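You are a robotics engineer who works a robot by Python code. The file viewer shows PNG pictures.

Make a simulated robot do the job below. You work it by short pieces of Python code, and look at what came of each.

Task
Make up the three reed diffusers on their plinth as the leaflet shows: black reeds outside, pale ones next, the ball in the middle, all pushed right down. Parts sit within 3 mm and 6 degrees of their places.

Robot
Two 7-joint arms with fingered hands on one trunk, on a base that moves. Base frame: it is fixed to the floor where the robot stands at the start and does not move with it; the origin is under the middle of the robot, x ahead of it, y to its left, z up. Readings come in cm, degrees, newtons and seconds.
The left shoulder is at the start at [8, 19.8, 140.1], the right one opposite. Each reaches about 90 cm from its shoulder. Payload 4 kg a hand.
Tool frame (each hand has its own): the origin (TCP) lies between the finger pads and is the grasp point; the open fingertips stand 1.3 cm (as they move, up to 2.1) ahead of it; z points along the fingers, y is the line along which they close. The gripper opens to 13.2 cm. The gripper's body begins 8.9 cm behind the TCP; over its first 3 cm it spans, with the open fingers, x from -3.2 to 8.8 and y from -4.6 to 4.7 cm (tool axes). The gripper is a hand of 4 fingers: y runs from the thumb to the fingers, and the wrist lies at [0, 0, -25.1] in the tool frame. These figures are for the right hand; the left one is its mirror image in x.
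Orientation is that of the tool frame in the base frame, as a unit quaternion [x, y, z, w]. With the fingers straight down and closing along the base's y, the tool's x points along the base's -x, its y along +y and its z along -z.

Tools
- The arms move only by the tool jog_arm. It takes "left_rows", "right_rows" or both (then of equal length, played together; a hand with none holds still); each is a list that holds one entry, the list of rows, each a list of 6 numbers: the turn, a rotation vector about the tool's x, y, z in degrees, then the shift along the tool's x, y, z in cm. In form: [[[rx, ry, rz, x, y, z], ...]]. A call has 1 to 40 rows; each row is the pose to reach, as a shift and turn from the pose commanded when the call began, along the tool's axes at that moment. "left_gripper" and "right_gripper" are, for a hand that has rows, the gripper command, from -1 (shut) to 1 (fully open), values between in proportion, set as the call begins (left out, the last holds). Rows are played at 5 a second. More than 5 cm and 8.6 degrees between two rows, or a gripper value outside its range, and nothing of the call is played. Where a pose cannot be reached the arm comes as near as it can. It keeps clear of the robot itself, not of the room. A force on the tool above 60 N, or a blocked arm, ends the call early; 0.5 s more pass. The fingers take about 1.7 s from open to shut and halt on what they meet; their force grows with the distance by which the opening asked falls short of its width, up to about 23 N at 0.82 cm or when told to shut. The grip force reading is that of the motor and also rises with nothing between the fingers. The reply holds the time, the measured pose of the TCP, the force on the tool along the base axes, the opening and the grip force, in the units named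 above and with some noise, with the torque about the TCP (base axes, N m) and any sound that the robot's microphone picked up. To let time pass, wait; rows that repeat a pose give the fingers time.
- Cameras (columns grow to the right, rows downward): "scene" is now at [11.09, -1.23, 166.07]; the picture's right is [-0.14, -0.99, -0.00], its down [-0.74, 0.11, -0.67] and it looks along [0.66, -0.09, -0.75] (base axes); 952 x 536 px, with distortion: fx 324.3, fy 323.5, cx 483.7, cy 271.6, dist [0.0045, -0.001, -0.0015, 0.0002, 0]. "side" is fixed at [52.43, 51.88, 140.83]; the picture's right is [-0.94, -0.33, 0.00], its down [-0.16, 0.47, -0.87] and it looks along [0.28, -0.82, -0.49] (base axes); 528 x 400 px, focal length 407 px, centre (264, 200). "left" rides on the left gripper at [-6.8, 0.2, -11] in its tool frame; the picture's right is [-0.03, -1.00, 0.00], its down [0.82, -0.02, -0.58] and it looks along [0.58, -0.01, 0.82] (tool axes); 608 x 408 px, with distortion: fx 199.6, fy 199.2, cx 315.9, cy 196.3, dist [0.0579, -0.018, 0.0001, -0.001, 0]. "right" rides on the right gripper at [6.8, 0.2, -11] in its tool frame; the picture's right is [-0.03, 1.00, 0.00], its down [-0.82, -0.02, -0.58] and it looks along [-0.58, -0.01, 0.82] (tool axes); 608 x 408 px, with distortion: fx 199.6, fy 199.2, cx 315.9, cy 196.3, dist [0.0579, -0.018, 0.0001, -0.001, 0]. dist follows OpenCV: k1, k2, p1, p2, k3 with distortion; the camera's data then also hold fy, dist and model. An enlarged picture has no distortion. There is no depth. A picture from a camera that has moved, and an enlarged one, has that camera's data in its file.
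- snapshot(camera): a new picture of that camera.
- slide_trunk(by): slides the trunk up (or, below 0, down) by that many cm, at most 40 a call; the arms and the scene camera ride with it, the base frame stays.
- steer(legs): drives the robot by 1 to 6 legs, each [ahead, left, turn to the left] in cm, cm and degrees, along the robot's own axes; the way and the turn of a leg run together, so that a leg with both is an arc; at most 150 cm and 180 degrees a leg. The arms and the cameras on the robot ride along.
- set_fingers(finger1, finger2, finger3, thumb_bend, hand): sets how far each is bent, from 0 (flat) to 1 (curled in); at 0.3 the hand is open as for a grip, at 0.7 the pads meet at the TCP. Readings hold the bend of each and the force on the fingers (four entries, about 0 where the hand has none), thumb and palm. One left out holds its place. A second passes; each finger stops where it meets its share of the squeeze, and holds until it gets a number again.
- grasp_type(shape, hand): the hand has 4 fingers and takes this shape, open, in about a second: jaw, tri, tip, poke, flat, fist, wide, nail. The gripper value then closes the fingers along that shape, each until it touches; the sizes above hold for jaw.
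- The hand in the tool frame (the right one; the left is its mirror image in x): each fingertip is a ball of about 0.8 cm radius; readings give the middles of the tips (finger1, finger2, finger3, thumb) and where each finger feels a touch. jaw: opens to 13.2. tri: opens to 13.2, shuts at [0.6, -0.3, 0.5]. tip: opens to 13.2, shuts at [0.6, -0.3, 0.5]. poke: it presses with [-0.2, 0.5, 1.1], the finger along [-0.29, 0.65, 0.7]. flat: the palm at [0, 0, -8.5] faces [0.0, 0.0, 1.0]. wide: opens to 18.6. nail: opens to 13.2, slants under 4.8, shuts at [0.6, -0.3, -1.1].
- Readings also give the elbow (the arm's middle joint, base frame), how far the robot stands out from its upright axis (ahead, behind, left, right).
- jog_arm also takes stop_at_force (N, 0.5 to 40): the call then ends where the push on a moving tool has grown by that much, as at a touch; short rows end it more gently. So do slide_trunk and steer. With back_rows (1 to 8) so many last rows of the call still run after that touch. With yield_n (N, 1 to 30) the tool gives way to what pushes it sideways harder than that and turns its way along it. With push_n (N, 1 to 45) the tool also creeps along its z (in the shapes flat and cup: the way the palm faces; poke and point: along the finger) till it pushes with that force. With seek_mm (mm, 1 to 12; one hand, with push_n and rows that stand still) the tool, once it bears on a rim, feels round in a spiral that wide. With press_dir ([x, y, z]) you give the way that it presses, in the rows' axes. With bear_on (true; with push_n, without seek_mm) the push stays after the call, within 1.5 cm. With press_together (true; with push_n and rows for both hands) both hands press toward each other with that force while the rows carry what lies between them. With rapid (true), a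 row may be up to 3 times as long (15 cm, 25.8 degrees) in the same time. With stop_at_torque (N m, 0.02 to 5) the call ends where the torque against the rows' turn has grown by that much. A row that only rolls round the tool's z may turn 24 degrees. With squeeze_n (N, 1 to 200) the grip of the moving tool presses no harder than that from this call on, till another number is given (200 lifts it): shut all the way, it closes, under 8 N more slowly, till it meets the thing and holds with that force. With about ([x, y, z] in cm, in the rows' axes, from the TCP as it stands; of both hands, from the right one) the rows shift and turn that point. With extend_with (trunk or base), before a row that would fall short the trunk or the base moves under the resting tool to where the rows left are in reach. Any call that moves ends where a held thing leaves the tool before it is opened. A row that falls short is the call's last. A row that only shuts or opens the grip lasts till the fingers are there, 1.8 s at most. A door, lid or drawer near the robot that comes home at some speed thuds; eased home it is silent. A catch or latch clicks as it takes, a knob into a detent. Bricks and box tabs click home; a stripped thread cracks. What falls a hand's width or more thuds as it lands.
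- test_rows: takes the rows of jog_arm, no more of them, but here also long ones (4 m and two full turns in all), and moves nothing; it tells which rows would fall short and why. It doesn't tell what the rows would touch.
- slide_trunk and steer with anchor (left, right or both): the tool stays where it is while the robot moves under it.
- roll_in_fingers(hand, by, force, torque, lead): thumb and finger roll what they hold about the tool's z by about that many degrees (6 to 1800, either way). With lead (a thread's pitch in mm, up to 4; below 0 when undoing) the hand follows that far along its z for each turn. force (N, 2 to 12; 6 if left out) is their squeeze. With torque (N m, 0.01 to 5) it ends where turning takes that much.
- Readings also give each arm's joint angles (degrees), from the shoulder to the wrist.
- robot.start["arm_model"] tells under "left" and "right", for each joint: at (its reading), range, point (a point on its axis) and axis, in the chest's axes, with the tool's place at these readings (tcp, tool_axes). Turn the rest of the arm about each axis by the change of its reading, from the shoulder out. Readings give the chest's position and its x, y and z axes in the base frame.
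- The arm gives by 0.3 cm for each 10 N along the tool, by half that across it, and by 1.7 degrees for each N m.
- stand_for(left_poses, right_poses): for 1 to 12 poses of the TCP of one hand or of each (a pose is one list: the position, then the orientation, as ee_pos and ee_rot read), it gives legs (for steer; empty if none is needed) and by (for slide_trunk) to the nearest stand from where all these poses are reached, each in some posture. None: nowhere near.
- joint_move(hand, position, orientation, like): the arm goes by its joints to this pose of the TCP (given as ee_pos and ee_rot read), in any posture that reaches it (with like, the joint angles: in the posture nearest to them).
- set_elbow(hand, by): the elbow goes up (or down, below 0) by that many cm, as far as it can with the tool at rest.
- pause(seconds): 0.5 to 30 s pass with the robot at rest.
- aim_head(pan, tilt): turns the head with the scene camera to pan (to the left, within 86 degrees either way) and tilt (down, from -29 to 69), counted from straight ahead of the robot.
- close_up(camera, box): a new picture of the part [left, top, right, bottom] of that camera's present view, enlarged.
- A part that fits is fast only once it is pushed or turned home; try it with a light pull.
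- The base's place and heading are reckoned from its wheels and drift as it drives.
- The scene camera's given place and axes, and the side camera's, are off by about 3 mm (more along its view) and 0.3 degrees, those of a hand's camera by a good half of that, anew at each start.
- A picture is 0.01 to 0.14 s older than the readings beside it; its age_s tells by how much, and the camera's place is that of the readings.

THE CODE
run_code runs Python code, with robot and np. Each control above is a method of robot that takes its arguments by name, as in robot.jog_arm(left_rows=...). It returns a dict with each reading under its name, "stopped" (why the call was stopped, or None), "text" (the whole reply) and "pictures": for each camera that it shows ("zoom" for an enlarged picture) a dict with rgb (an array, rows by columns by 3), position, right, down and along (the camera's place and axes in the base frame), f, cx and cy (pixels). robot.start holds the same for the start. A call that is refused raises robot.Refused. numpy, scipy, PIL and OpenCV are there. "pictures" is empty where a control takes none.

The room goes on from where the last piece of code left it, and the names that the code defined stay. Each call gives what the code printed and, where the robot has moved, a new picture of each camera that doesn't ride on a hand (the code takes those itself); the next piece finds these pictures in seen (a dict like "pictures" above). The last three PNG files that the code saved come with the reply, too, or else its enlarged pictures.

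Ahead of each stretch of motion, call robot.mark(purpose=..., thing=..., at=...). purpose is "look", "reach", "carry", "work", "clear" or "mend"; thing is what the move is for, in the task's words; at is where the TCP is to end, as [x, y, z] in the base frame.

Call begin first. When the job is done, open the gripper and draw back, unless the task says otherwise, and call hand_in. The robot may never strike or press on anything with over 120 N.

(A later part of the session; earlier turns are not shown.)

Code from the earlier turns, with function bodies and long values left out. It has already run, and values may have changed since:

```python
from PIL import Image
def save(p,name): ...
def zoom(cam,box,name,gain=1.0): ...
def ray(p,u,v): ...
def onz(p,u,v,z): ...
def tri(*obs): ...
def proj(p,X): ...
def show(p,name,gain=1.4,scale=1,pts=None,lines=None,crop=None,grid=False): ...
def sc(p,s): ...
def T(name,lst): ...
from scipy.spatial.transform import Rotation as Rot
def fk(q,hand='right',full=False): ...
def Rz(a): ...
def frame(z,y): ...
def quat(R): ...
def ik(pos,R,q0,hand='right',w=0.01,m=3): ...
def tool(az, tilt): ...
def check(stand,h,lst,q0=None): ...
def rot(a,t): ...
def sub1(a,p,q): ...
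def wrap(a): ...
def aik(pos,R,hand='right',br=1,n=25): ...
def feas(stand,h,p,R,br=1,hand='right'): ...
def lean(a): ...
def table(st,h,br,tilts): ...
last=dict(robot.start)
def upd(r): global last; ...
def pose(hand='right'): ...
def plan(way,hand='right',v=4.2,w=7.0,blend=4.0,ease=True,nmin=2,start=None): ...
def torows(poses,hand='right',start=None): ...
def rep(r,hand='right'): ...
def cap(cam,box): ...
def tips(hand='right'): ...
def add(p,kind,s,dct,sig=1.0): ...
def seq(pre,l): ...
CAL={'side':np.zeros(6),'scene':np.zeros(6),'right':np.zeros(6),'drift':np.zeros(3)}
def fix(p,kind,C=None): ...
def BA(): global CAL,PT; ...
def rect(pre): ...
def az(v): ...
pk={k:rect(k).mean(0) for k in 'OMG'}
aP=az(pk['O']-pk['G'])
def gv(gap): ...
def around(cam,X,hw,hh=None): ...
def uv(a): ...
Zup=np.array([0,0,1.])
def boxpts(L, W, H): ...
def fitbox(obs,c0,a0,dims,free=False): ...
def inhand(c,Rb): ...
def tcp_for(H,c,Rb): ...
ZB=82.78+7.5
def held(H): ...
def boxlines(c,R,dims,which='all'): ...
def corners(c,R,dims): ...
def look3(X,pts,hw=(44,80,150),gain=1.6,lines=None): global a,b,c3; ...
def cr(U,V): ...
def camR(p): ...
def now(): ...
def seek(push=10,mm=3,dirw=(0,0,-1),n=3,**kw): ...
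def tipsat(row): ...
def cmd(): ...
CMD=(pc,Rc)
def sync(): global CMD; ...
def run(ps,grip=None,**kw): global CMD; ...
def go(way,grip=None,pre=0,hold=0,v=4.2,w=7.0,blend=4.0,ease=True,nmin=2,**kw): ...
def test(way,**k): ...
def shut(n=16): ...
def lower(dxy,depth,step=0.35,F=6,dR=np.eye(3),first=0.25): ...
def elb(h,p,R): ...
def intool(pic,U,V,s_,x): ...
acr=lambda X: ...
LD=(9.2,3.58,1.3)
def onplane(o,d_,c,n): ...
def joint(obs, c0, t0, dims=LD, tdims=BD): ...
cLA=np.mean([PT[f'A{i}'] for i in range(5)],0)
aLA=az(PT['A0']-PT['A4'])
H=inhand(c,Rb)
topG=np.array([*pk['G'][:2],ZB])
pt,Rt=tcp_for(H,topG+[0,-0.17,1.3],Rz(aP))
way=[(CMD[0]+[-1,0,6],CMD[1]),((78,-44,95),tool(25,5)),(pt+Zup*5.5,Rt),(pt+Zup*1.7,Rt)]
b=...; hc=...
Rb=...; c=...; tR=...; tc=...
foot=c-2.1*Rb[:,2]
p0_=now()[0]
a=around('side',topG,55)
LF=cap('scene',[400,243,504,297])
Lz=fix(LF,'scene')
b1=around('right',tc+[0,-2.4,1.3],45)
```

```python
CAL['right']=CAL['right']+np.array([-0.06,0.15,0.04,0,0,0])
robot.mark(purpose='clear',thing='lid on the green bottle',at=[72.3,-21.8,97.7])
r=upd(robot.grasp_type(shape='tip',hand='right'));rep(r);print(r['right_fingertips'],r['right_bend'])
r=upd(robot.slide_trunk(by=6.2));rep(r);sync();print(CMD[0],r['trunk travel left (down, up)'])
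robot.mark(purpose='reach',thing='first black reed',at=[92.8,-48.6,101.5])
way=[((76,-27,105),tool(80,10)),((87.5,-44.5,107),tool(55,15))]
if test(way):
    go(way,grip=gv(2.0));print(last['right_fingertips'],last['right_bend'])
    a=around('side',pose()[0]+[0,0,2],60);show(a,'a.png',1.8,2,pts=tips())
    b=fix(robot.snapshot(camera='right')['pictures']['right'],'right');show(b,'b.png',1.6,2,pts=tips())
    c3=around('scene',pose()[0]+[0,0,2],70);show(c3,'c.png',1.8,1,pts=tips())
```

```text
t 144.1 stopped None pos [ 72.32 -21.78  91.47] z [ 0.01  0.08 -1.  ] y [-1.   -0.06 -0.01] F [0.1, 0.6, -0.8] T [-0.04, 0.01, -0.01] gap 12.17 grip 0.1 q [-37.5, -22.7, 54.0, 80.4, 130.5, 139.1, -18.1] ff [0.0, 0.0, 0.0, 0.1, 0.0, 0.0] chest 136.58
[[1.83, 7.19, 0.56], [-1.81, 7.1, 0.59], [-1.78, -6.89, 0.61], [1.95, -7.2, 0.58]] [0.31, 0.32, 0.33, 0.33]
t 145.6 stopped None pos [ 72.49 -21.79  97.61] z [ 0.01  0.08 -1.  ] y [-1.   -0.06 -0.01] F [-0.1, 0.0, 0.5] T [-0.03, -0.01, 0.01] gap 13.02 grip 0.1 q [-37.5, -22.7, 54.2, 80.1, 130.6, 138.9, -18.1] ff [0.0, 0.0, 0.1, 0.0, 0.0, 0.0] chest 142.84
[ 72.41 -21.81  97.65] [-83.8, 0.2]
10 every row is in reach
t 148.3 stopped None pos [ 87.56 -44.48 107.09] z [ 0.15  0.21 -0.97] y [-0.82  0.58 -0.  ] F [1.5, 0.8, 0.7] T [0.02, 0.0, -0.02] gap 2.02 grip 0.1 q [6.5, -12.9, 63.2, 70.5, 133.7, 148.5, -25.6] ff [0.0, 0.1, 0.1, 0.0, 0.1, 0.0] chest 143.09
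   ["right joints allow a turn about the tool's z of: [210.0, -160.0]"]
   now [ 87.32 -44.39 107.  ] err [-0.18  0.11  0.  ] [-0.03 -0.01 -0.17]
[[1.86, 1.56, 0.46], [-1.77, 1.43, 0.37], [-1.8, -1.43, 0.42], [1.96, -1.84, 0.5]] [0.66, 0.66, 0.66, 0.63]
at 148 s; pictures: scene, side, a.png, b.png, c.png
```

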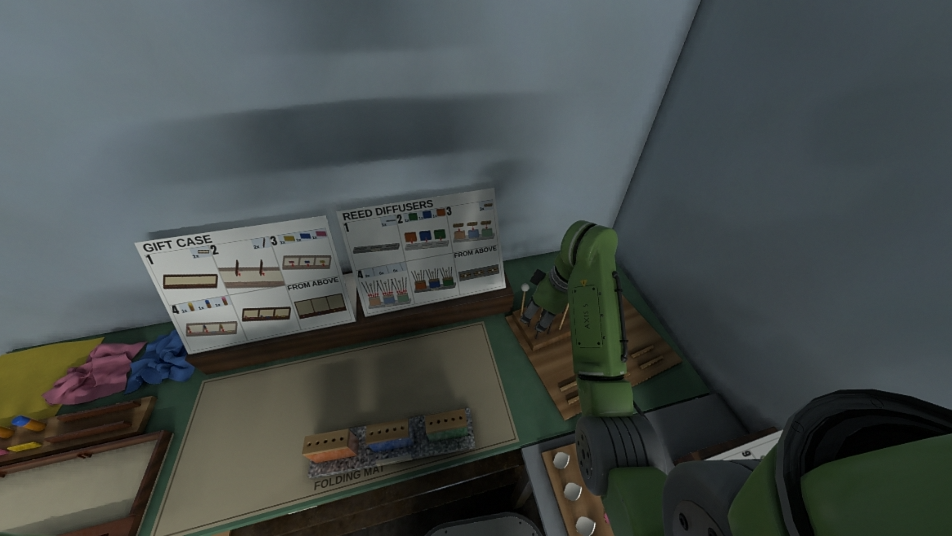

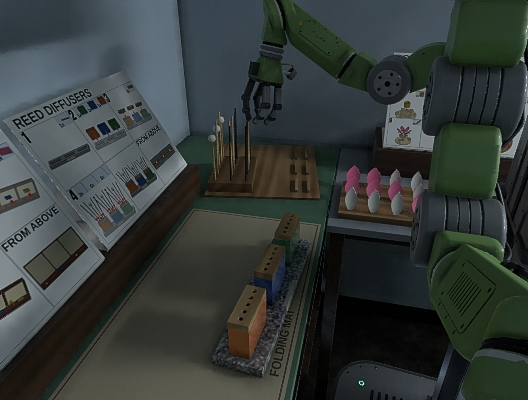

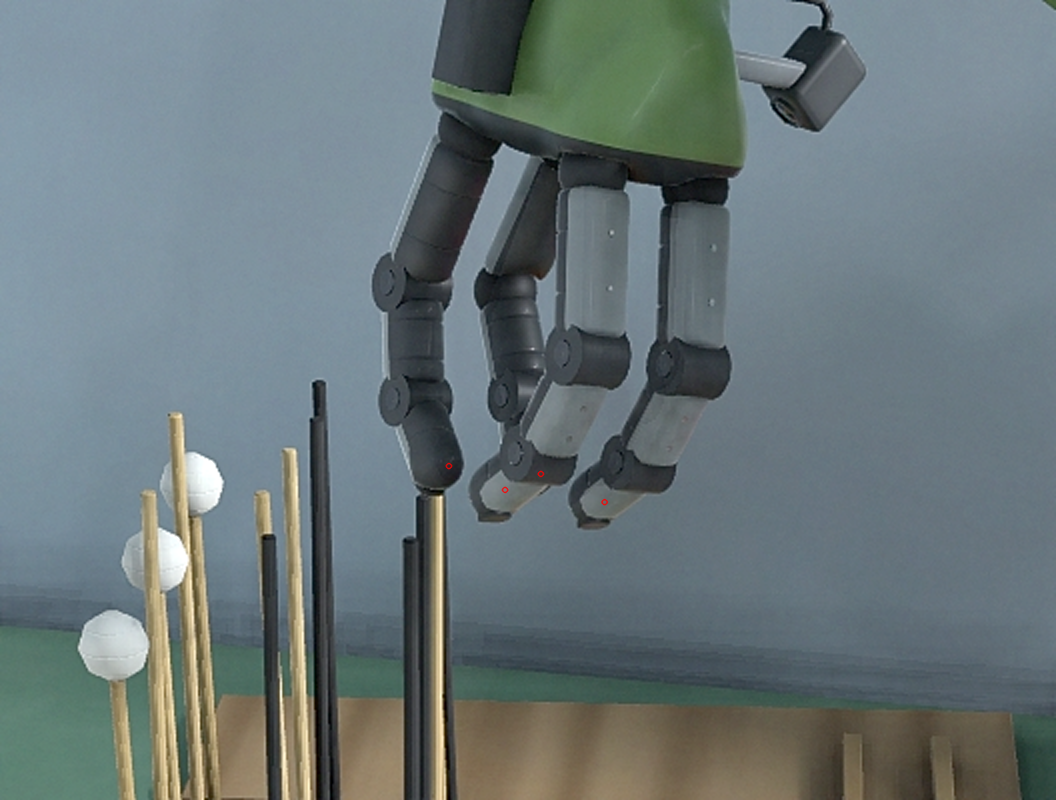

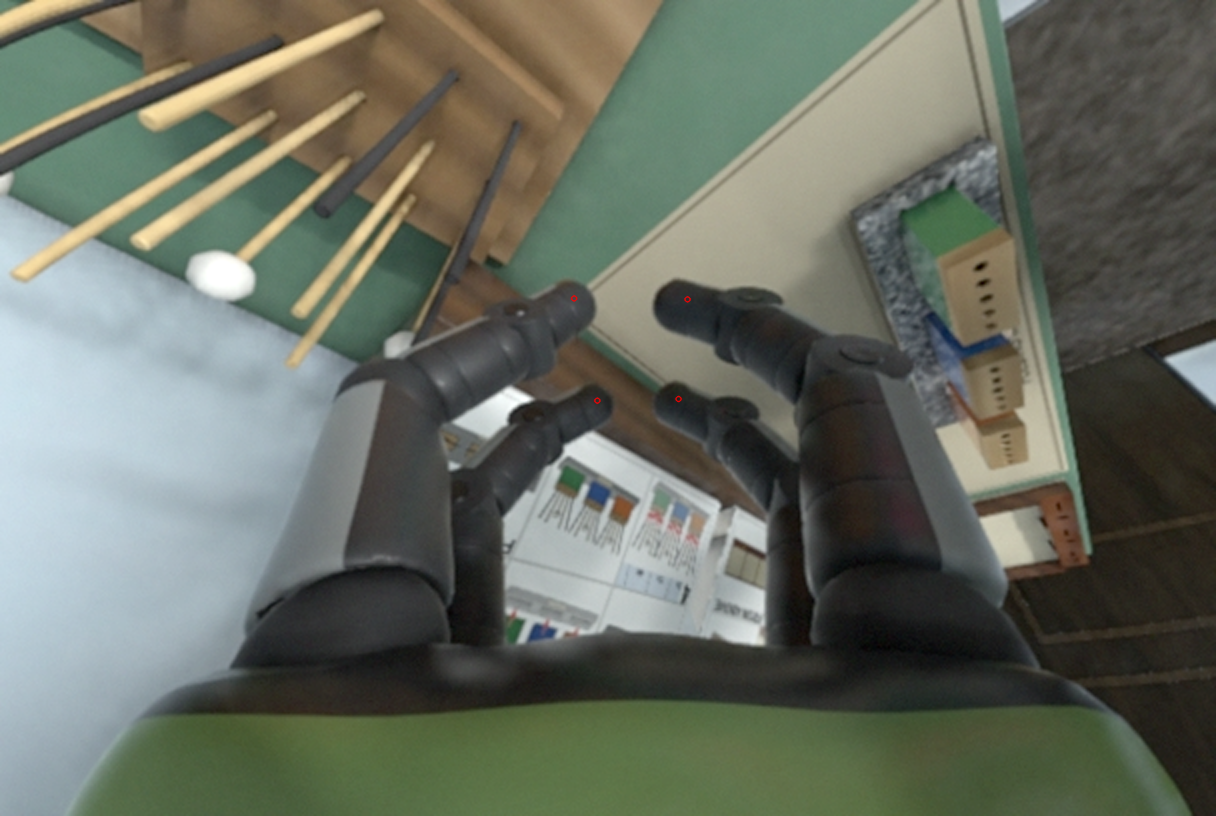

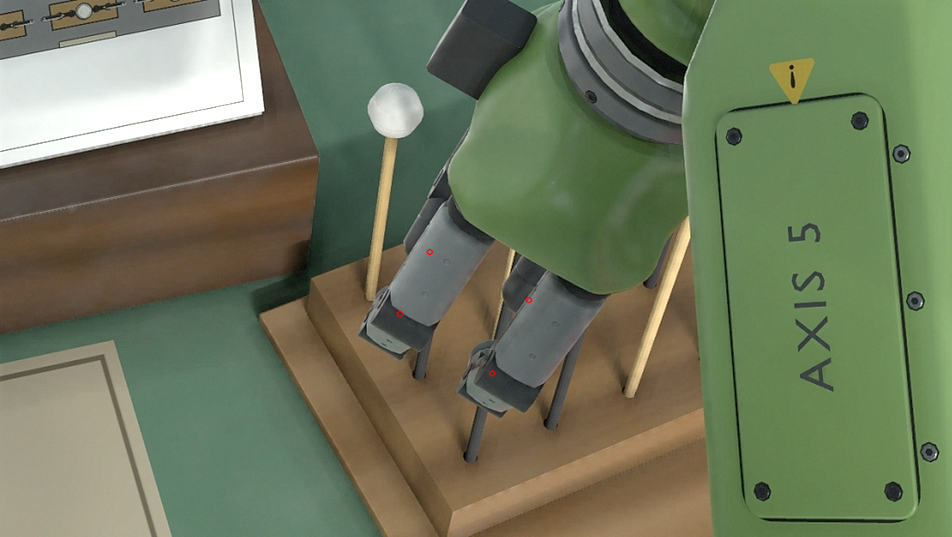

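```python
# rack: feet on the grid, tops as measured
f10=np.array([93.25,-48.83]);er=uv(-74.4)[:2];ec=uv(15.6)[:2]
FOOT={};TOP={}
for i in range(15):
    row,col=2-i//5,i%5
    FOOT[i]=np.r_[f10+ec*4.5*row+er*4.0*col,85.85];TOP[i]=PT[f't{i}'].copy()
BALL={0,2,4};LEFT=set(range(15))
PIN=np.array([1.87,-0.14,0.49])
def fingers(yt):
    k=(yt-1.5)/2.0;S=[]
    for x in (1.85,-1.8):
        for pts in ([(yt,.5),(3.2+1.58*k,-.9-.3*k),(4.6+.7*k,-4.2-.5*k),(3.15,-8.5)],[(-yt-.25,.5),(-2.9-1.6*k,-1.4-.17*k),(-4.4-.8*k,-4.5-.3*k),(-3.15,-8.5)]):
            for (y0,z0),(y1,z1),(r0,r1) in zip(pts[:-1],pts[1:],[(.8,.95),(.95,1.05),(1.05,1.05)]):
                for t in np.linspace(0,1,6): S.append((x,y0+(y1-y0)*t,z0+(z1-z0)*t,r0+(r1-r0)*t))
    for x in (-2.5,0,2.5):
        for y in (-3.6,0,3.6): S.append((x,y,-9.5,1.2))
    S+=[(7.5,0,-11.3,1.8),(-4.3,0,-10.5,1.3)]
    return np.array(S)
def segd(P,A,B):
    t=np.clip((P-A)@(B-A)/((B-A)@(B-A)),0,1);return np.linalg.norm(P-A-t[:,None]*(B-A),axis=1)
def clear(p,R,yt,others):
    S=fingers(yt);P=p+S[:,:3]@R.T;m=9
    for j in others:
        m=min(m,(segd(P,FOOT[j],TOP[j]-Zup*.2)-S[:,3]-.25).min())
        if j in BALL: m=min(m,(np.linalg.norm(P-TOP[j],axis=1)-S[:,3]-1.15).min())
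    return m
DEP=1.25
def grasp_pose(i,a_,tilt=15):
    u=TOP[i]-FOOT[i];u/=np.linalg.norm(u)
    R=Rot.align_vectors([u],[Zup])[0].as_matrix()@tool(a_,tilt)
    g=TOP[i]-(0 if i in BALL else DEP)*u
    return g-R@PIN,R,u
st=(35.8,-25.06,0.1)
def choose(i,left,show_=True):
    out=[]
    for a_ in range(-45,121,15):
        p,R,u=grasp_pose(i,a_)
        cl=min(clear(p+Zup*z,R,2.6 if i in BALL else 1.6,left-{i}) for z in (0,0.7,1.5,3))
        mg=min(feas(st,143,p+Zup*z,R)[0] for z in (0,5))
        out.append((a_,round(cl,1),round(mg)))
    if show_: print(i,' '.join(f'{a_}:{cl}/{mg}' for a_,cl,mg in out))
    return out
ORDER=[10,12,0,13,11, 5,6,2,7,14, 8,1,4,3,9]
left=set(range(15))
for i in ORDER: choose(i,left);left=left-{i}
print({i:(TOP[i]-FOOT[i])[:2].round(2).tolist() for i in range(15)})
```

```text
10 -45:-0.8/35 -30:-0.2/37 -15:-0.6/34 0:-0.1/31 15:0.4/29 30:-0.0/27 45:-0.4/24 60:0.1/23 75:0.9/23 90:1.2/23 105:0.7/23 120:0.7/18
12 -45:-0.2/37 -30:-0.2/35 -15:0.1/32 0:-0.3/28 15:-0.5/25 30:0.1/23 45:0.2/23 60:-0.3/22 75:-0.9/22 90:-0.3/22 105:0.7/23 120:-0.3/19
0 -45:-0.5/35 -30:-0.3/31 -15:0.4/26 0:-0.4/22 15:-1.1/18 30:-0.1/15 45:0.9/13 60:1.6/12 75:0.3/12 90:-0.7/13 105:-0.1/13 120:0.1/13
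13 -45:-0.3/36 -30:0.1/33 -15:-0.5/29 0:-0.8/25 15:-0.4/23 30:-0.4/21 45:-0.7/21 60:-0.5/22 75:0.2/23 90:0.8/23 105:0.3/23 120:-0.1/19
11 -45:0.7/38 -30:0.2/35 -15:0.2/33 0:0.6/30 15:0.7/28 30:0.6/26 45:0.3/24 60:0.7/23 75:1.2/23 90:1.1/23 105:1.3/22 120:1.4/19
5 -45:-0.5/39 -30:-0.5/37 -15:0.2/34 0:1.0/30 15:0.8/26 30:0.5/24 45:0.5/22 60:1.0/23 75:1.6/23 90:2.2/23 105:2.7/23 120:3.4/23
6 -45:-0.4/39 -30:-0.1/36 -15:-0.7/32 0:-0.4/28 15:0.5/25 30:-0.1/23 45:-0.8/21 60:-0.2/22 75:0.6/23 90:0.6/24 105:0.0/23 120:-0.1/22
2 -45:-0.6/29 -30:-0.6/25 -15:-0.1/21 0:0.1/17 15:-0.9/13 30:-0.7/10 45:0.3/8 60:-0.3/7 75:-0.7/5 90:-0.5/-99 105:-0.9/-99 120:0.1/-99
7 -45:-0.3/36 -30:0.4/31 -15:0.7/27 0:0.0/23 15:-0.3/20 30:-0.0/17 45:0.6/16 60:1.3/17 75:1.5/18 90:1.1/20 105:1.2/22 120:1.6/22
14 -45:0.2/36 -30:-0.6/32 -15:-0.8/28 0:0.1/24 15:0.0/21 30:-0.5/20 45:-0.6/19 60:0.2/20 75:0.6/22 90:0.3/23 105:0.3/24 120:0.4/22
8 -45:-0.8/33 -30:-0.3/29 -15:-0.1/25 0:0.4/21 15:0.6/17 30:0.1/15 45:-0.0/15 60:0.5/15 75:1.3/16 90:1.4/18 105:1.1/21 120:1.1/23
1 -45:3.3/35 -30:3.3/31 -15:3.5/27 0:4.1/22 15:4.2/19 30:4.0/16 45:4.1/14 60:4.6/14 75:5.4/14 90:6.2/16 105:7.0/18 120:6.7/19
4 -45:0.2/20 -30:1.4/17 -15:0.8/13 0:-0.2/9 15:-1.1/5 30:-0.2/0 45:0.3/-99 60:-0.2/-99 75:-0.5/-99 90:-1.0/-99 105:-0.5/-99 120:0.3/-99
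3 -45:2.3/28 -30:1.9/24 -15:1.9/20 0:2.3/16 15:2.9/12 30:3.7/9 45:4.4/7 60:5.0/6 75:4.3/3 90:3.3/-99 105:2.4/-99 120:1.6/-99
9 -45:9/30 -30:9/26 -15:9/21 0:9/18 15:9/14 30:9/12 45:9/11 60:9/11 75:9/11 90:9/10 105:9/-99 120:9/-99
{0: [0.33, 0.18], 1: [-0.47, 0.19], 2: [0.3, 0.17], 3: [0.02, 0.02], 4: [0.28, 0.11], 5: [-0.46, 0.22], 6: [0.36, 0.31], 7: [0.18, -0.25], 8: [-0.44, 0.17], 9: [0.0, 0.16], 10: [-0.46, 0.2], 11: [-0.46, 0.15], 12: [-0.47, 0.15], 13: [0.48, -0.14], 14: [0.23, 0.59]}
at 148 s; pictures: none, as the robot has not moved
```

```python
from functools import lru_cache
AZS=list(range(-30,121,10));CM=np.zeros((15,len(AZS),15));MG=np.zeros((15,len(AZS)))
for i in range(15):
    for k,a_ in enumerate(AZS):
        p,R,u=grasp_pose(i,a_);MG[i,k]=min(feas(st,143,p+Zup*z,R,)[0] for z in (0,5))
        for j in range(15): CM[i,k,j]=9 if j==i else min(clear(p+Zup*z,R,2.6 if i in BALL else 1.6,[j]) for z in (0,1,2.5))
COL={i:'o' if i in BALL else 'B' if i in (5,8,9,10,11,14) else 'P' for i in range(15)};PAT='BPoPB'*3
def bestaz(i,left):
    o=[j for j in left if j!=i];cl=CM[i][:,o].min(1) if o else np.full(len(AZS),9.)
    s_=np.minimum(cl,1.3)-0.003*np.abs(np.array(AZS)-70)-9*(MG[i]<9);k=int(np.argmax(s_));return s_[k],AZS[k],cl[k],MG[i,k]
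def exitcost(i,left):
    # reeds that stand to the left-front of it block the way out
    d_=uv(140)[:2];n=0
    for j in left:
        v=(FOOT[j]-FOOT[i])[:2]
        if j!=i and v@d_>0 and abs(v[0]*d_[1]-v[1]*d_[0])<1.6: n+=1
    return n
@lru_cache(None)
def dfs(left):
    if not left: return (0,())
    best=None
    for i in left:
        if COL[i]!=PAT[15-len(left)]: continue
        s_=bestaz(i,left)[0];c_,o=dfs(left-{i});c_+=(1.3-s_)**2+0.15*exitcost(i,left)
        if best is None or c_<best[0]: best=(c_,(i,)+o)
    return best
c_,ORDER=dfs(frozenset(range(15)));left=set(range(15));AZ={}
for i in ORDER:
    r_=bestaz(i,left);AZ[i]=r_[1];print(i,COL[i],np.round(r_,1),exitcost(i,left));left=left-{i}
```

```text
5 B [ 1.1 70.   1.1 22.6] 0
1 P [ 1.3 60.   1.3 13.7] 0
0 o [ 1.3 70.   4.1 12. ] 0
6 P [ 1.3 70.   1.6 22.4] 1
10 B [ 1.3 70.   1.8 21.9] 0
11 B [ 1.3 70.   1.8 21.8] 0
7 P [ 1.2 60.   1.3 16.6] 0
4 o [  1.  -30.    1.4  17. ] 1
12 P [ 1.3 70.   1.7 22.1] 0
8 B [ 1.  70.   1.  15.6] 0
9 B [  1.  -10.    1.3  20.1] 1
3 P [ 1.2 30.   1.6  9.3] 0
2 o [ 1.2 30.   5.  10.3] 0
13 P [ 1.3 80.   1.7 22.9] 0
14 B [ 1.3 70.   9.  21.3] 0
at 148 s; pictures: none, as the robot has not moved
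```

```python
def hand_tool_pic(box):
    q=fix(cap('right',box),'right');return q
def pinchcheck(i,name='b.png'):
    global b
    p,R=pose();g=p+R@PIN
    b=around('right',g,75);u=TOP[i]-FOOT[i];u/=np.linalg.norm(u)
    show(b,name,1.8,1,pts=[g,TOP[i]])
i=5;pg,Rg,u=grasp_pose(i,AZ[i])
robot.mark(purpose='reach',thing='black reed',at=[round(float(x),1) for x in pg])
ps=plan([(pg+u*4.5,Rg),(pg+u*1.6,Rg)],start=CMD,blend=2,v=3)+[(pg+u*z,Rg) for z in (0.8,0.25,0)]
run(ps);print(last['right_fingertips'])
b=around('right',pose()[0]+pose()[1]@PIN,75);show(b,'b.png',1.8,2,pts=[pose()[0]+pose()[1]@PIN,TOP[i],FOOT[i]])
a=around('side',TOP[i],30);show(a,'a.png',1.8,2,pts=[TOP[i],*tips()])
```

```text
t 150.6 stopped None pos [ 97.68 -45.83 102.42] z [ 0.12  0.23 -0.97] y [-0.94  0.34 -0.03] F [-0.1, 0.2, 1.1] T [-0.02, 0.03, -0.03] gap 2.03 grip 0.1 q [7.2, 15.5, 41.4, 51.3, 148.1, 128.9, -29.8] ff [0.0, 0.0, 0.0, 0.0, 0.1, 0.0] chest 143.04
   ["right joints allow a turn about the tool's z of: [200.0, -150.0]"]
   now [ 97.54 -45.78 102.45] err [-0.04 -0.   -0.09] [-0.04  0.04 -0.13]
[[1.83, 1.72, 0.46], [-1.79, 1.81, 0.56], [-1.88, -1.74, 0.5], [1.96, -1.84, 0.5]]
at 151 s; pictures: scene, side, b.png, a.png
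```

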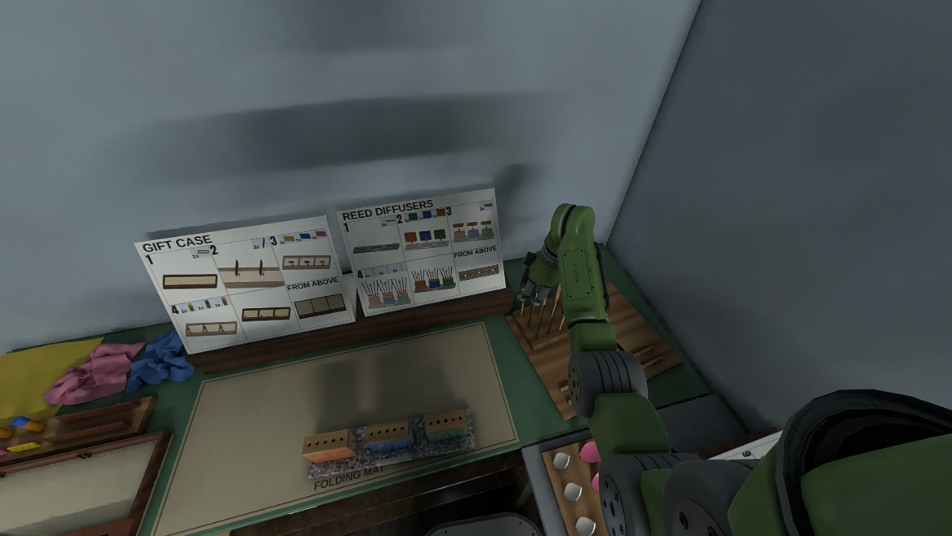

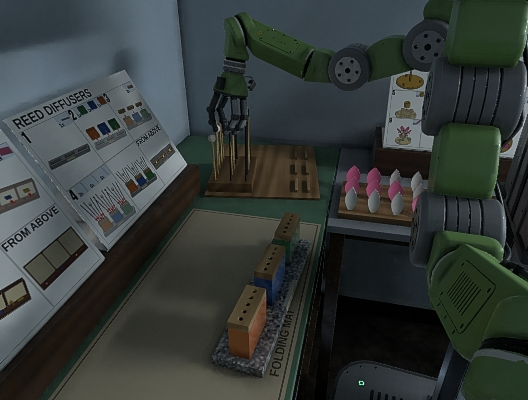

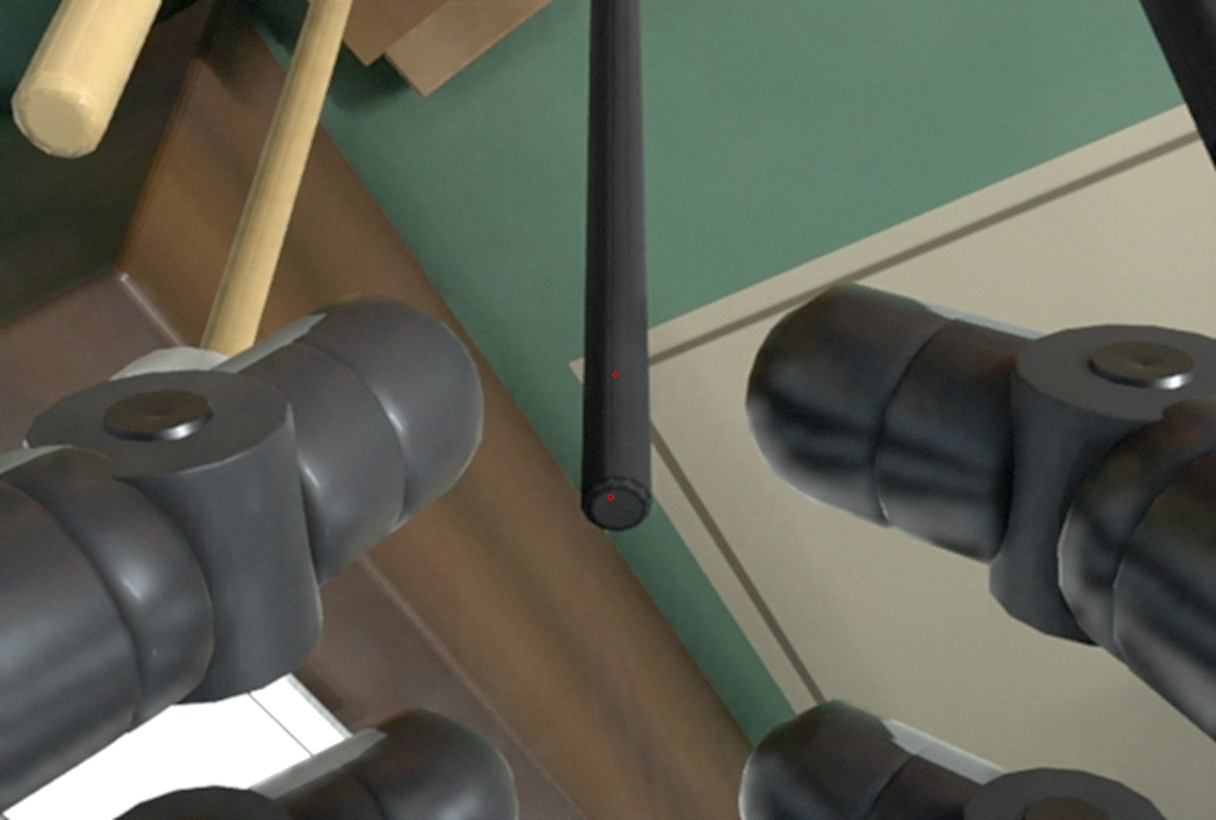

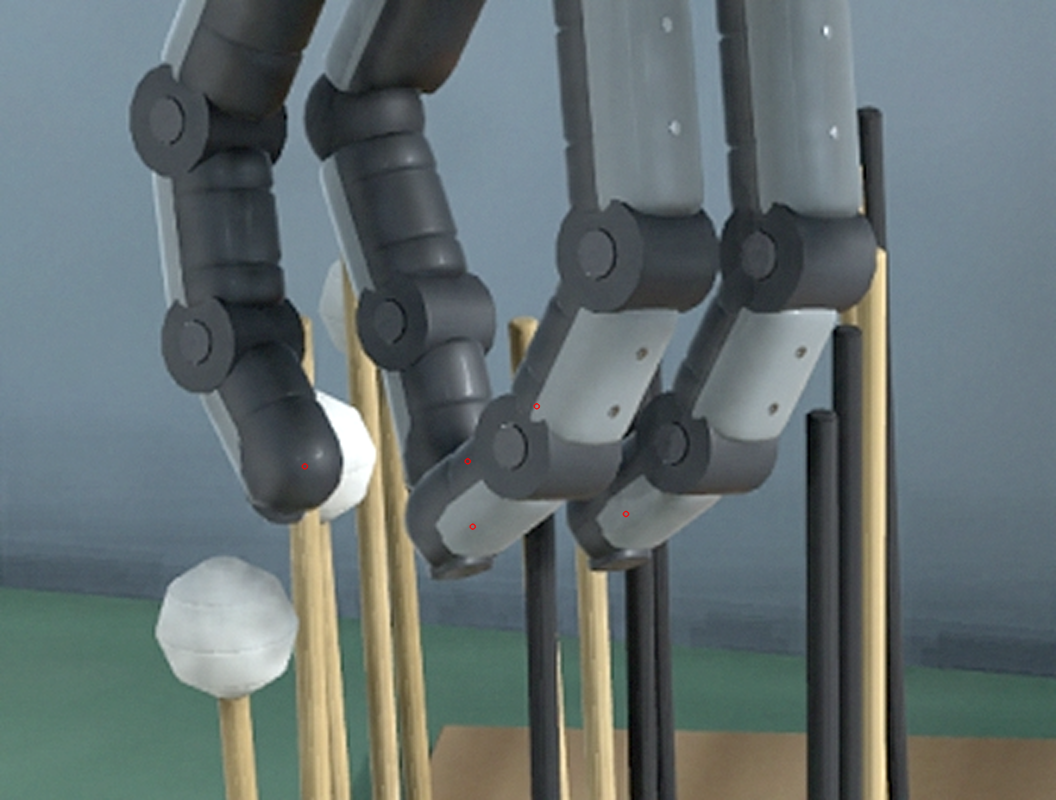

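```python
run([CMD]*2,grip=-1,squeeze_n=10);print(last['right_fingertips'],last['right_bend'])
def handview(name='b.png',pts=None,gain=1.8,scale=1):
    q=fix(cap('right',[200,0,430,230]),'right');show(q,name,gain,scale,pts=pts,crop=(180,0,430,408));return q
b=handview(pts=[pose()[0]+pose()[1]@PIN,TOP[i],FOOT[i]],scale=2)
a=around('side',TOP[i],30);show(a,'a.png',1.8,1,pts=[TOP[i],*tips()])
```

```text
t 152.1 stopped None pos [ 97.67 -45.83 102.41] z [ 0.12  0.23 -0.97] y [-0.94  0.34 -0.03] F [-0.3, 0.0, -0.5] T [0.0, 0.0, -0.04] gap 0.28 grip 10.1 q [7.2, 15.5, 41.4, 51.3, 148.1, 128.9, -29.8] ff [8.8, 0.1, 0.0, 0.1, 8.8, 0.0] chest 143.03
   ["right joints allow a turn about the tool's z of: [200.0, -150.0]"]
   now [ 97.54 -45.79 102.45] err [-0.04 -0.01 -0.09] [-0.06  0.05 -0.14]
[[1.82, 0.8, 0.54], [-1.81, 0.6, 0.46], [-1.76, -0.44, 0.39], [1.85, -0.81, 0.41]] [0.7, 0.71, 0.71, 0.69]
at 152 s; pictures: scene, side, b.png, a.png
```

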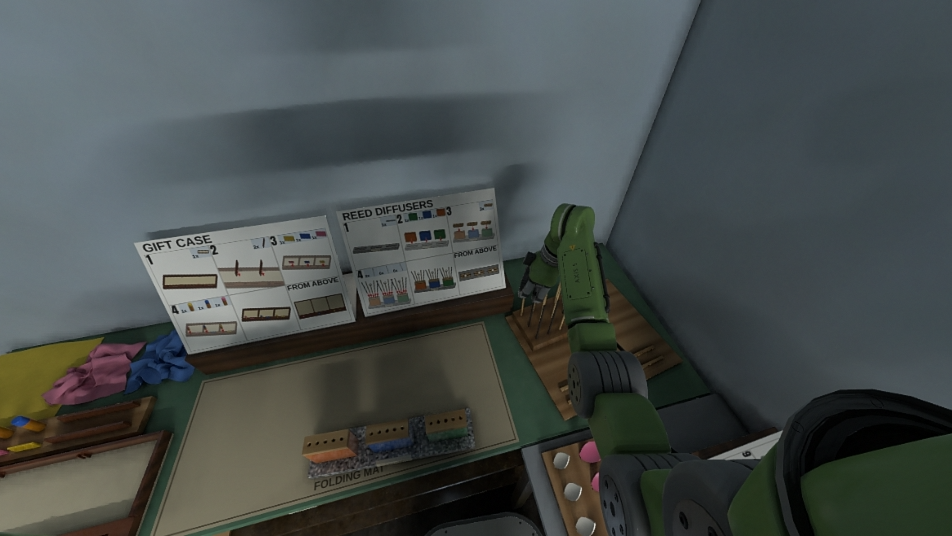

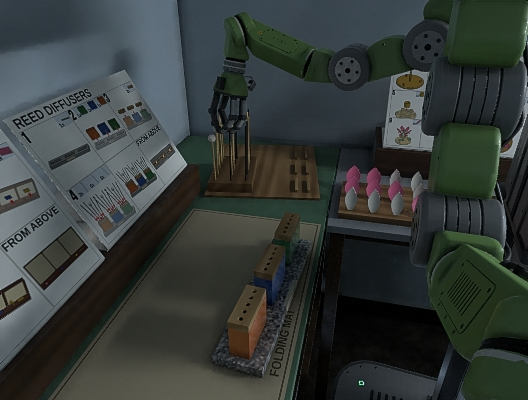

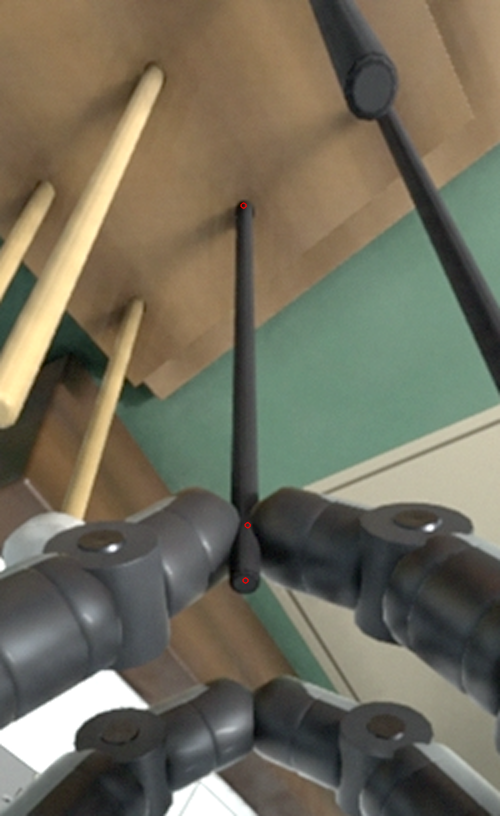

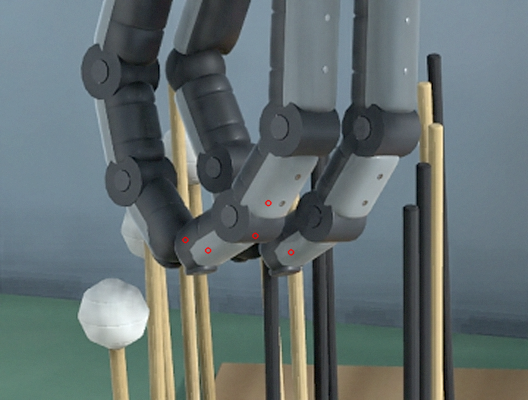

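```python
HS=fix(cap('scene',[300,402,472,466]),'scene');HD=fix(cap('side',[205,208,325,332]),'side')
HOFF=np.array([-3.44,-1.71,0,1.71,3.44])
LID0={'G':np.array([72.32,-21.45,91.6]),'M':np.array([72.1,-8.42,91.6]),'O':np.array([71.77,4.72,91.6])}
def holes(c,a_): return np.array([c+uv(a_)*o for o in HOFF])
allh=np.vstack([holes(LID0[k],aP) for k in 'GMO'])
show(HS,'a.png',1.6,2,pts=allh,crop=(0,90,952,450));show(HD,'b.png',1.6,3,pts=allh,crop=(110,0,420,400))
```

```text
at 152 s; pictures: a.png, b.png
```

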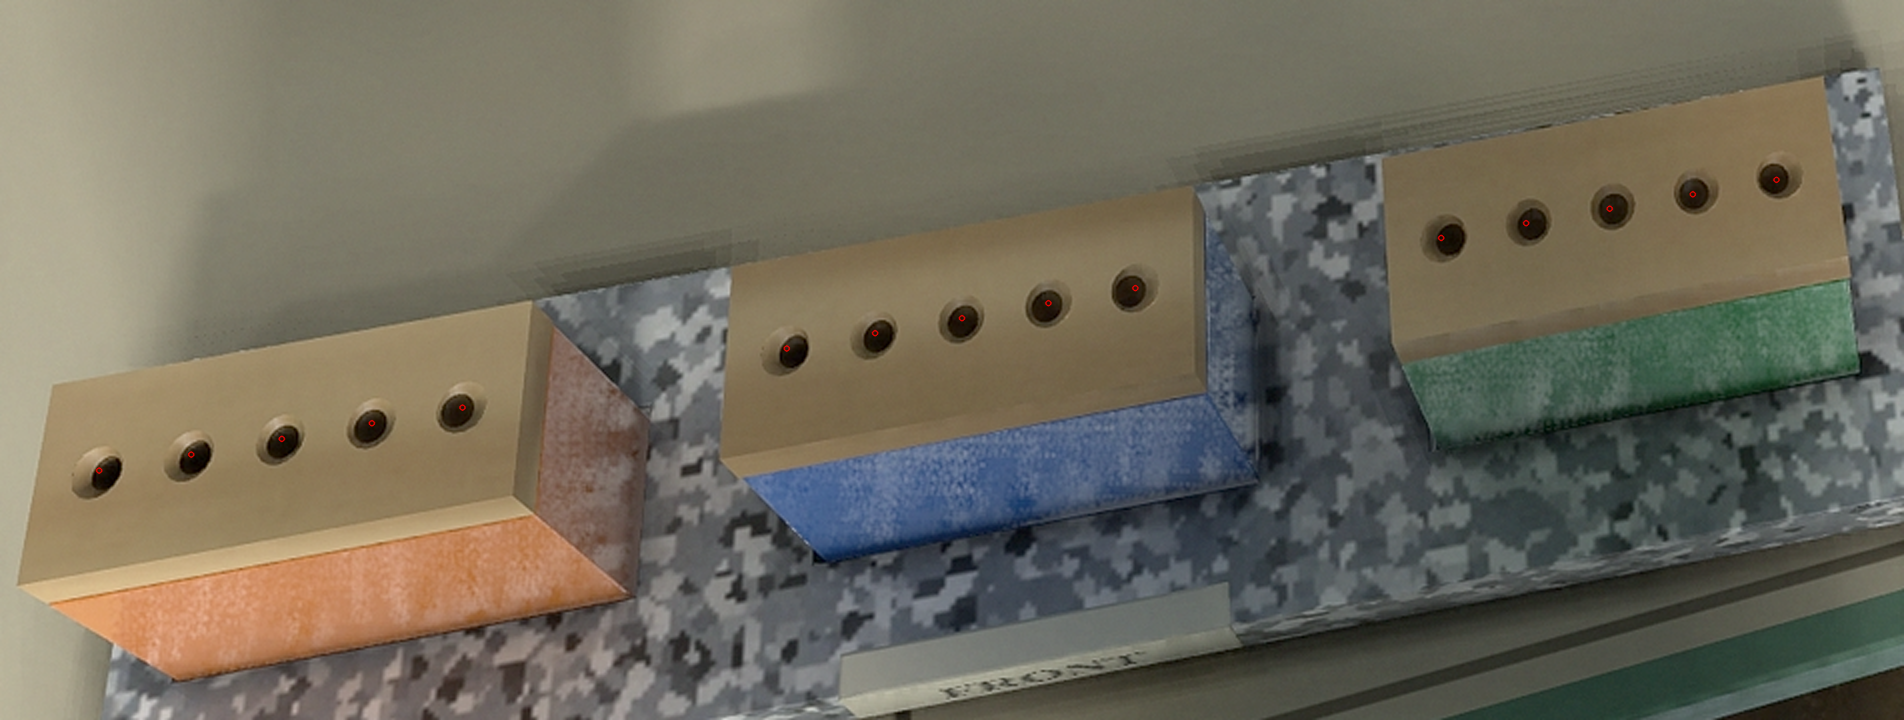

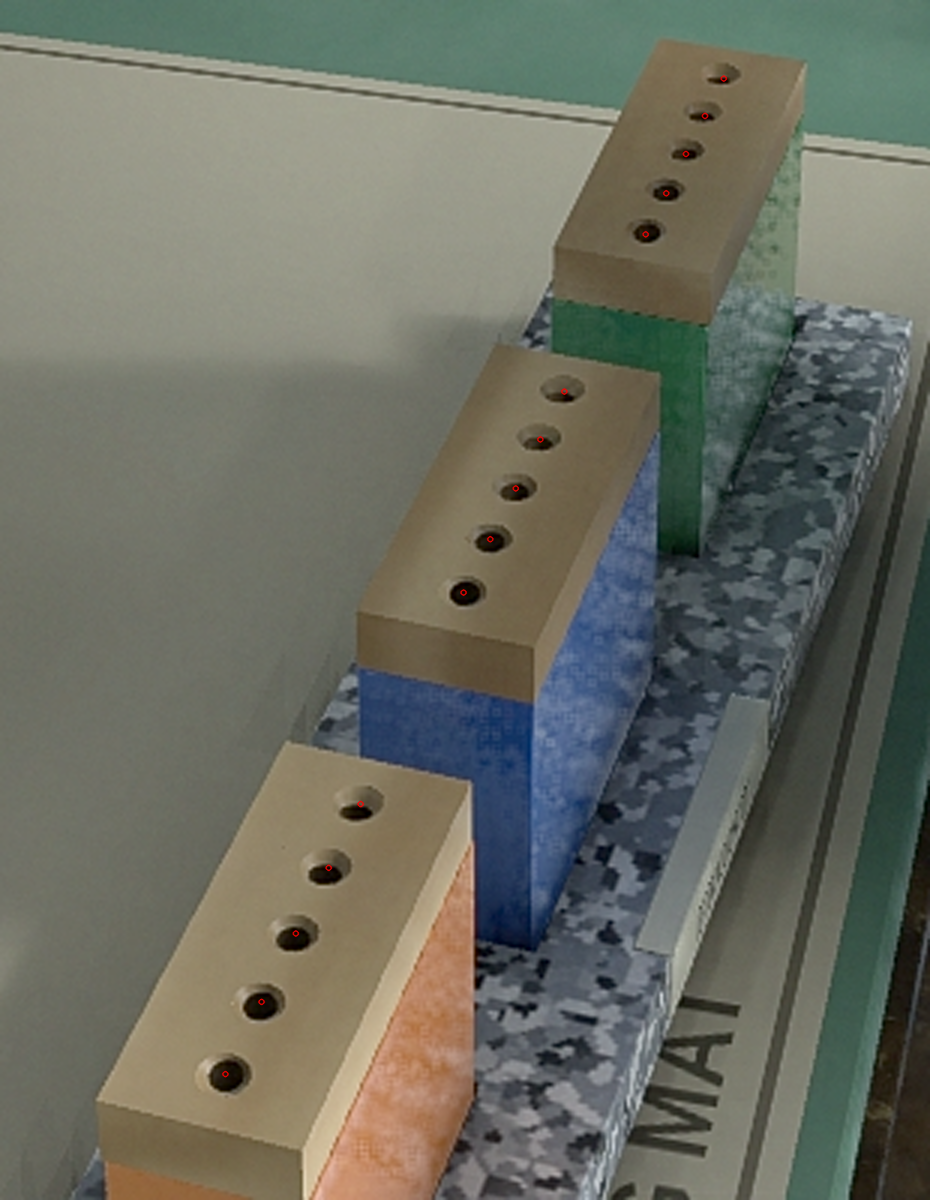

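```python
LID0['G']+=[0.03,-0.07,0.02];LID0['O']+=[0,0.02,0]
LEAN=[-11,-5.5,0,5.5,11]
def hole(n):
    k='GMO'[n//5];j=n%5;c=holes(LID0[k],aP)[j];t=np.radians(LEAN[j]);return c,uv(aP)*np.sin(t)+Zup*np.cos(t)
def pose_for(RH,tip,d_,a_,tilt=15):
    R=tool(a_,tilt);R=Rot.align_vectors([d_],[R@RH[1]])[0].as_matrix()@R
    return tip-R@RH[0],R
def reedlen(i): return 16.15 if i in BALL else 20-DEP
PIN=np.array([1.84,0.0,0.48])
def inhand_nom(i):
    p,R=CMD;u=TOP[i]-FOOT[i];u/=np.linalg.norm(u);ut=R.T@u
    return PIN-ut*reedlen(i),ut
def carry_rows(i,n,RH,via,azp=65,hov=0.8):
    p,R=CMD;u=R@RH[1];tip0=p+R@RH[0];hc_,hd=hole(n);a0=AZ[i]
    ps=[(p+u*z,R) for z in (0.7,1.9,3.3)]
    way=[(p+u*5,R)]
    for k,v_ in enumerate(via):
        way.append(pose_for(RH,np.array([v_[0],v_[1],88.5]),Zup,v_[2] if len(v_)>2 else a0))
    mid=hc_+[5.5,-2,3.0];way.append(pose_for(RH,mid,(hd*.8+Zup*.2)/np.linalg.norm(hd*.8+Zup*.2),azp))
    way.append(pose_for(RH,hc_+hd*2.6,hd,azp));way.append(pose_for(RH,hc_+hd*hov,hd,azp))
    return ps+plan(way,start=ps[-1],blend=1.5,v=4.0)
def pathcheck(ps,RH,left,placed):
    m1=m2=m3=9;mg=99
    Q=[]
    for (p0,R0_),(p1,R1_) in zip(ps[:-1],ps[1:]):
        for t in (0,.25,.5,.75): Q.append((p0+(p1-p0)*t,R0_ if t<.5 else R1_))
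    for p,R in Q[8:]:
        tip=p+R@RH[0];P=tip+np.outer(np.linspace(0,20,41),R@RH[1])
        for j in left:
            m1=min(m1,segd(P,FOOT[j],TOP[j]).min()-.5)
            if j in BALL: m1=min(m1,np.linalg.norm(P-TOP[j],axis=1).min()-1.4)
        for n in placed:
            c_,d_=hole(n);m2=min(m2,segd(P,c_,c_+d_*(7.8 if n%5==2 else 11.7)).min()-.5)
            if n%5==2: m2=min(m2,np.linalg.norm(P-(c_+d_*7.8),axis=1).min()-1.4)
        if left: m3=min(m3,clear(p,R,0.9,left))
    t=robot.test_rows(right_rows=torows(ps,start=CMD))['text'].split('\n')[0]
    print('rows',len(ps),'rack',round(m1,1),'placed',round(m2,1),'hand',round(m3,1),t)
    return 'every row is in reach' in t and m1>0.6 and m2>0.4 and m3>0.3
PLACED=[];LEFT=set(range(15))-{5}
n=0;RH=inhand_nom(5);print(RH)
ps=carry_rows(5,0,RH,[(92.5,-42.5)])
def hoverlook(n,RH):
    global a,b
    hc_,hd=hole(n);p,R=CMD;tip=p+R@RH[0]
    a=around('side',hc_+Zup*1.2,30);b=around('right',hc_,34)
    ims=[]
    for q in (a,b):
        show(q,'tmp.png',1.8,1,pts=[hc_,tip]);ims.append(np.array(Image.open('tmp.png'))[:400])
    Image.fromarray(np.hstack(ims)).save('a.png');import os;os.remove('tmp.png')
if pathcheck(ps,RH,LEFT,PLACED):
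    robot.mark(purpose='carry',thing='black reed into the right outer hole of the green diffuser',at=[round(float(x),1) for x in pose_for(RH,hole(n)[0]-hole(n)[1]*8.4,hole(n)[1],65)[0]])
    run(ps);hoverlook(n,RH)
    c3=around('side',hole(n)[0]+Zup*10,70);show(c3,'c.png',1.8,1)
    q=handview()
```

```text
(array([ 6.69,  0.  , 18.59]), array([-0.26, -0.  , -0.97]))
rows 14 rack 3.4 placed 9 hand 3.0 every row is in reach
t 155.4 stopped None pos [ 73.33 -27.46 111.88] z [ 0.11  0.41 -0.91] y [-0.9   0.42  0.08] F [0.5, 0.0, -0.3] T [0.01, -0.02, 0.03] gap 0.12 grip 9.9 q [-15.8, -39.9, 72.3, 97.1, 140.2, 152.0, -9.2] ff [8.6, 0.0, 0.0, 0.0, 8.6, 0.0] chest 143.17
   ["right joints allow a turn about the tool's z of: [190.0, -170.0]"]
   now [ 73.23 -27.4  111.98] err [ 0.02 -0.   -0.04] [-0.13  0.02 -0.27]
at 155 s; pictures: scene, side, a.png, c.png, b.png
```

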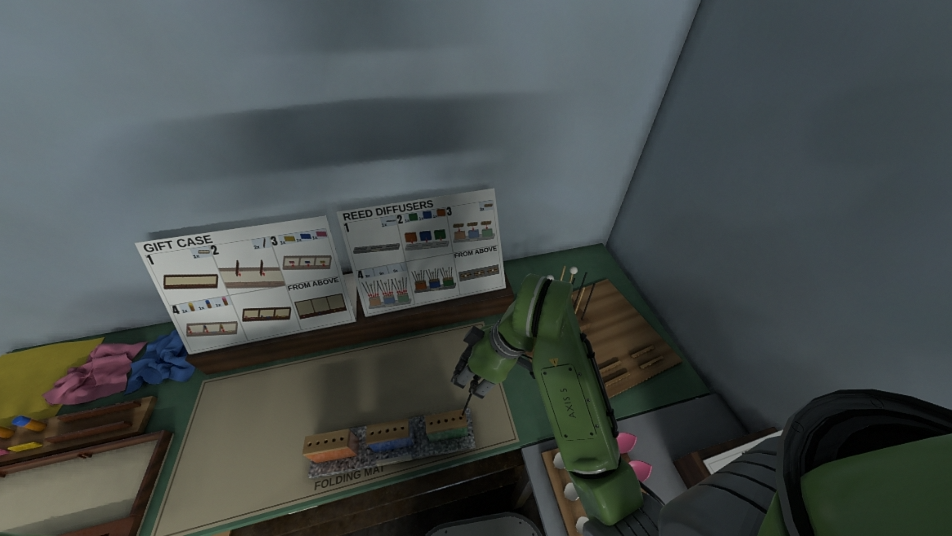

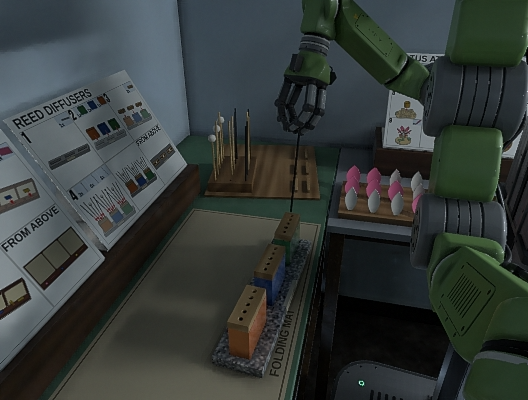

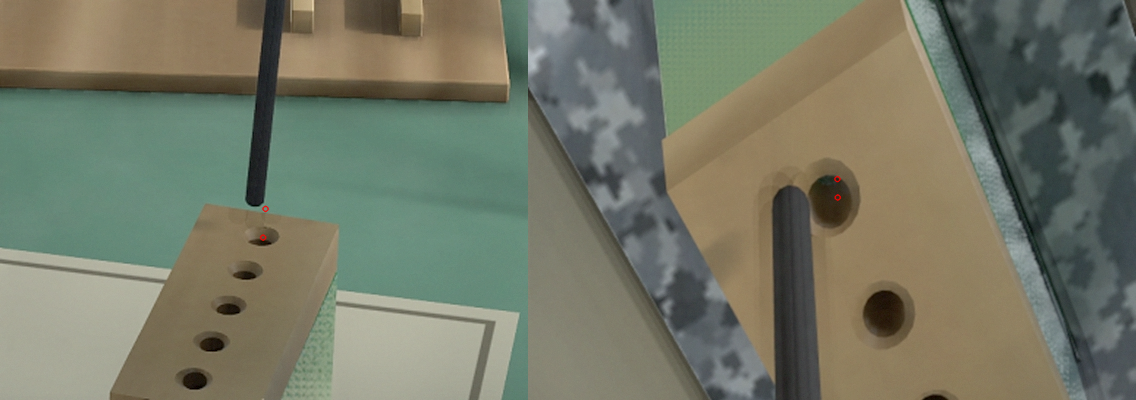

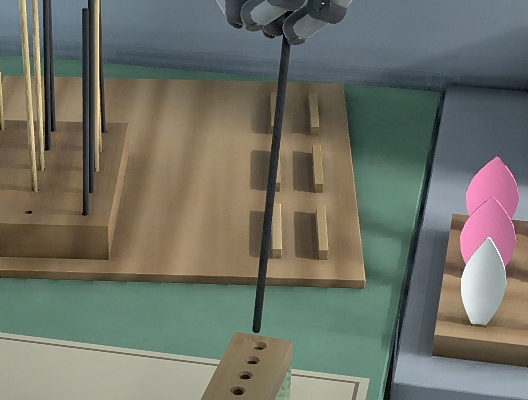

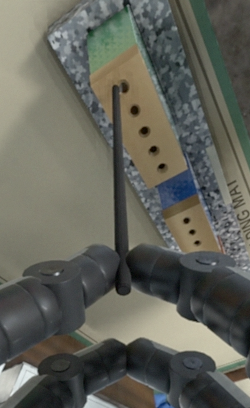

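```python
def shifted(q,X,uv_):
    # move the camera across its view so that X falls on uv_
    o,d_=ray(q,*uv_);t=(X-o)@d_;return {**q,'position':o+(X-(o+d_*t))}
def measure(n,views):
    hc_,hd=hole(n)
    X,e=tri(*[(shifted(q,hc_,h_) if h_ is not None else q,*t_) for q,t_,h_ in views])
    v=X-hc_;print('tip-hole',v,'along',round(v@hd,2),'off',v-hd*(v@hd),e);return X
tipw=measure(0,[(a,(255,200),(262,236)),(b,(262,201),(301,196))])
c3=around('scene',hole(0)[0],40);show(c3,'c.png',1.8,1,pts=[hole(0)[0],tipw],crop=(276,100,676,440))
```

```text
tip-hole [ 0.38 -0.52  0.72] along 0.81 off [ 0.37 -0.37 -0.07] [0.02, 0.02]
at 155 s; pictures: c.png
```

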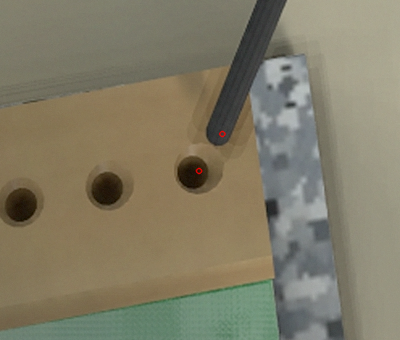

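```python
def updRH(tipw):
    p,R=CMD;t=R.T@(tipw-p);d_=PIN-t;print('length',np.linalg.norm(d_).round(2),'turn',np.degrees(np.arccos(np.clip(d_@RH[1]/np.linalg.norm(d_),-1,1))).round(1));return t,d_/np.linalg.norm(d_)
RH=updRH(tipw);hc_,hd=hole(n)
go([pose_for(RH,hc_+hd*0.35,hd,65)],nmin=3,v=1)
hoverlook(n,RH)
```

```text
length 18.74 turn 1.6
t 156.3 stopped None pos [ 73.2  -27.32 111.53] z [ 0.09  0.43 -0.9 ] y [-0.91  0.41  0.11] F [0.3, -0.4, 1.0] T [0.01, 0.02, -0.01] gap 0.12 grip 10.0 q [-14.6, -38.9, 71.1, 96.6, 142.4, 152.0, -9.5] ff [8.6, 0.1, 0.0, 0.1, 8.7, 0.0] chest 143.14
   ["right joints allow a turn about the tool's z of: [190.0, -170.0]"]
   now [ 73.11 -27.33 111.61] err [-0.11 -0.    0.03] [ 0.09 -0.02 -0.1 ]
at 156 s; pictures: scene, side, a.png
```

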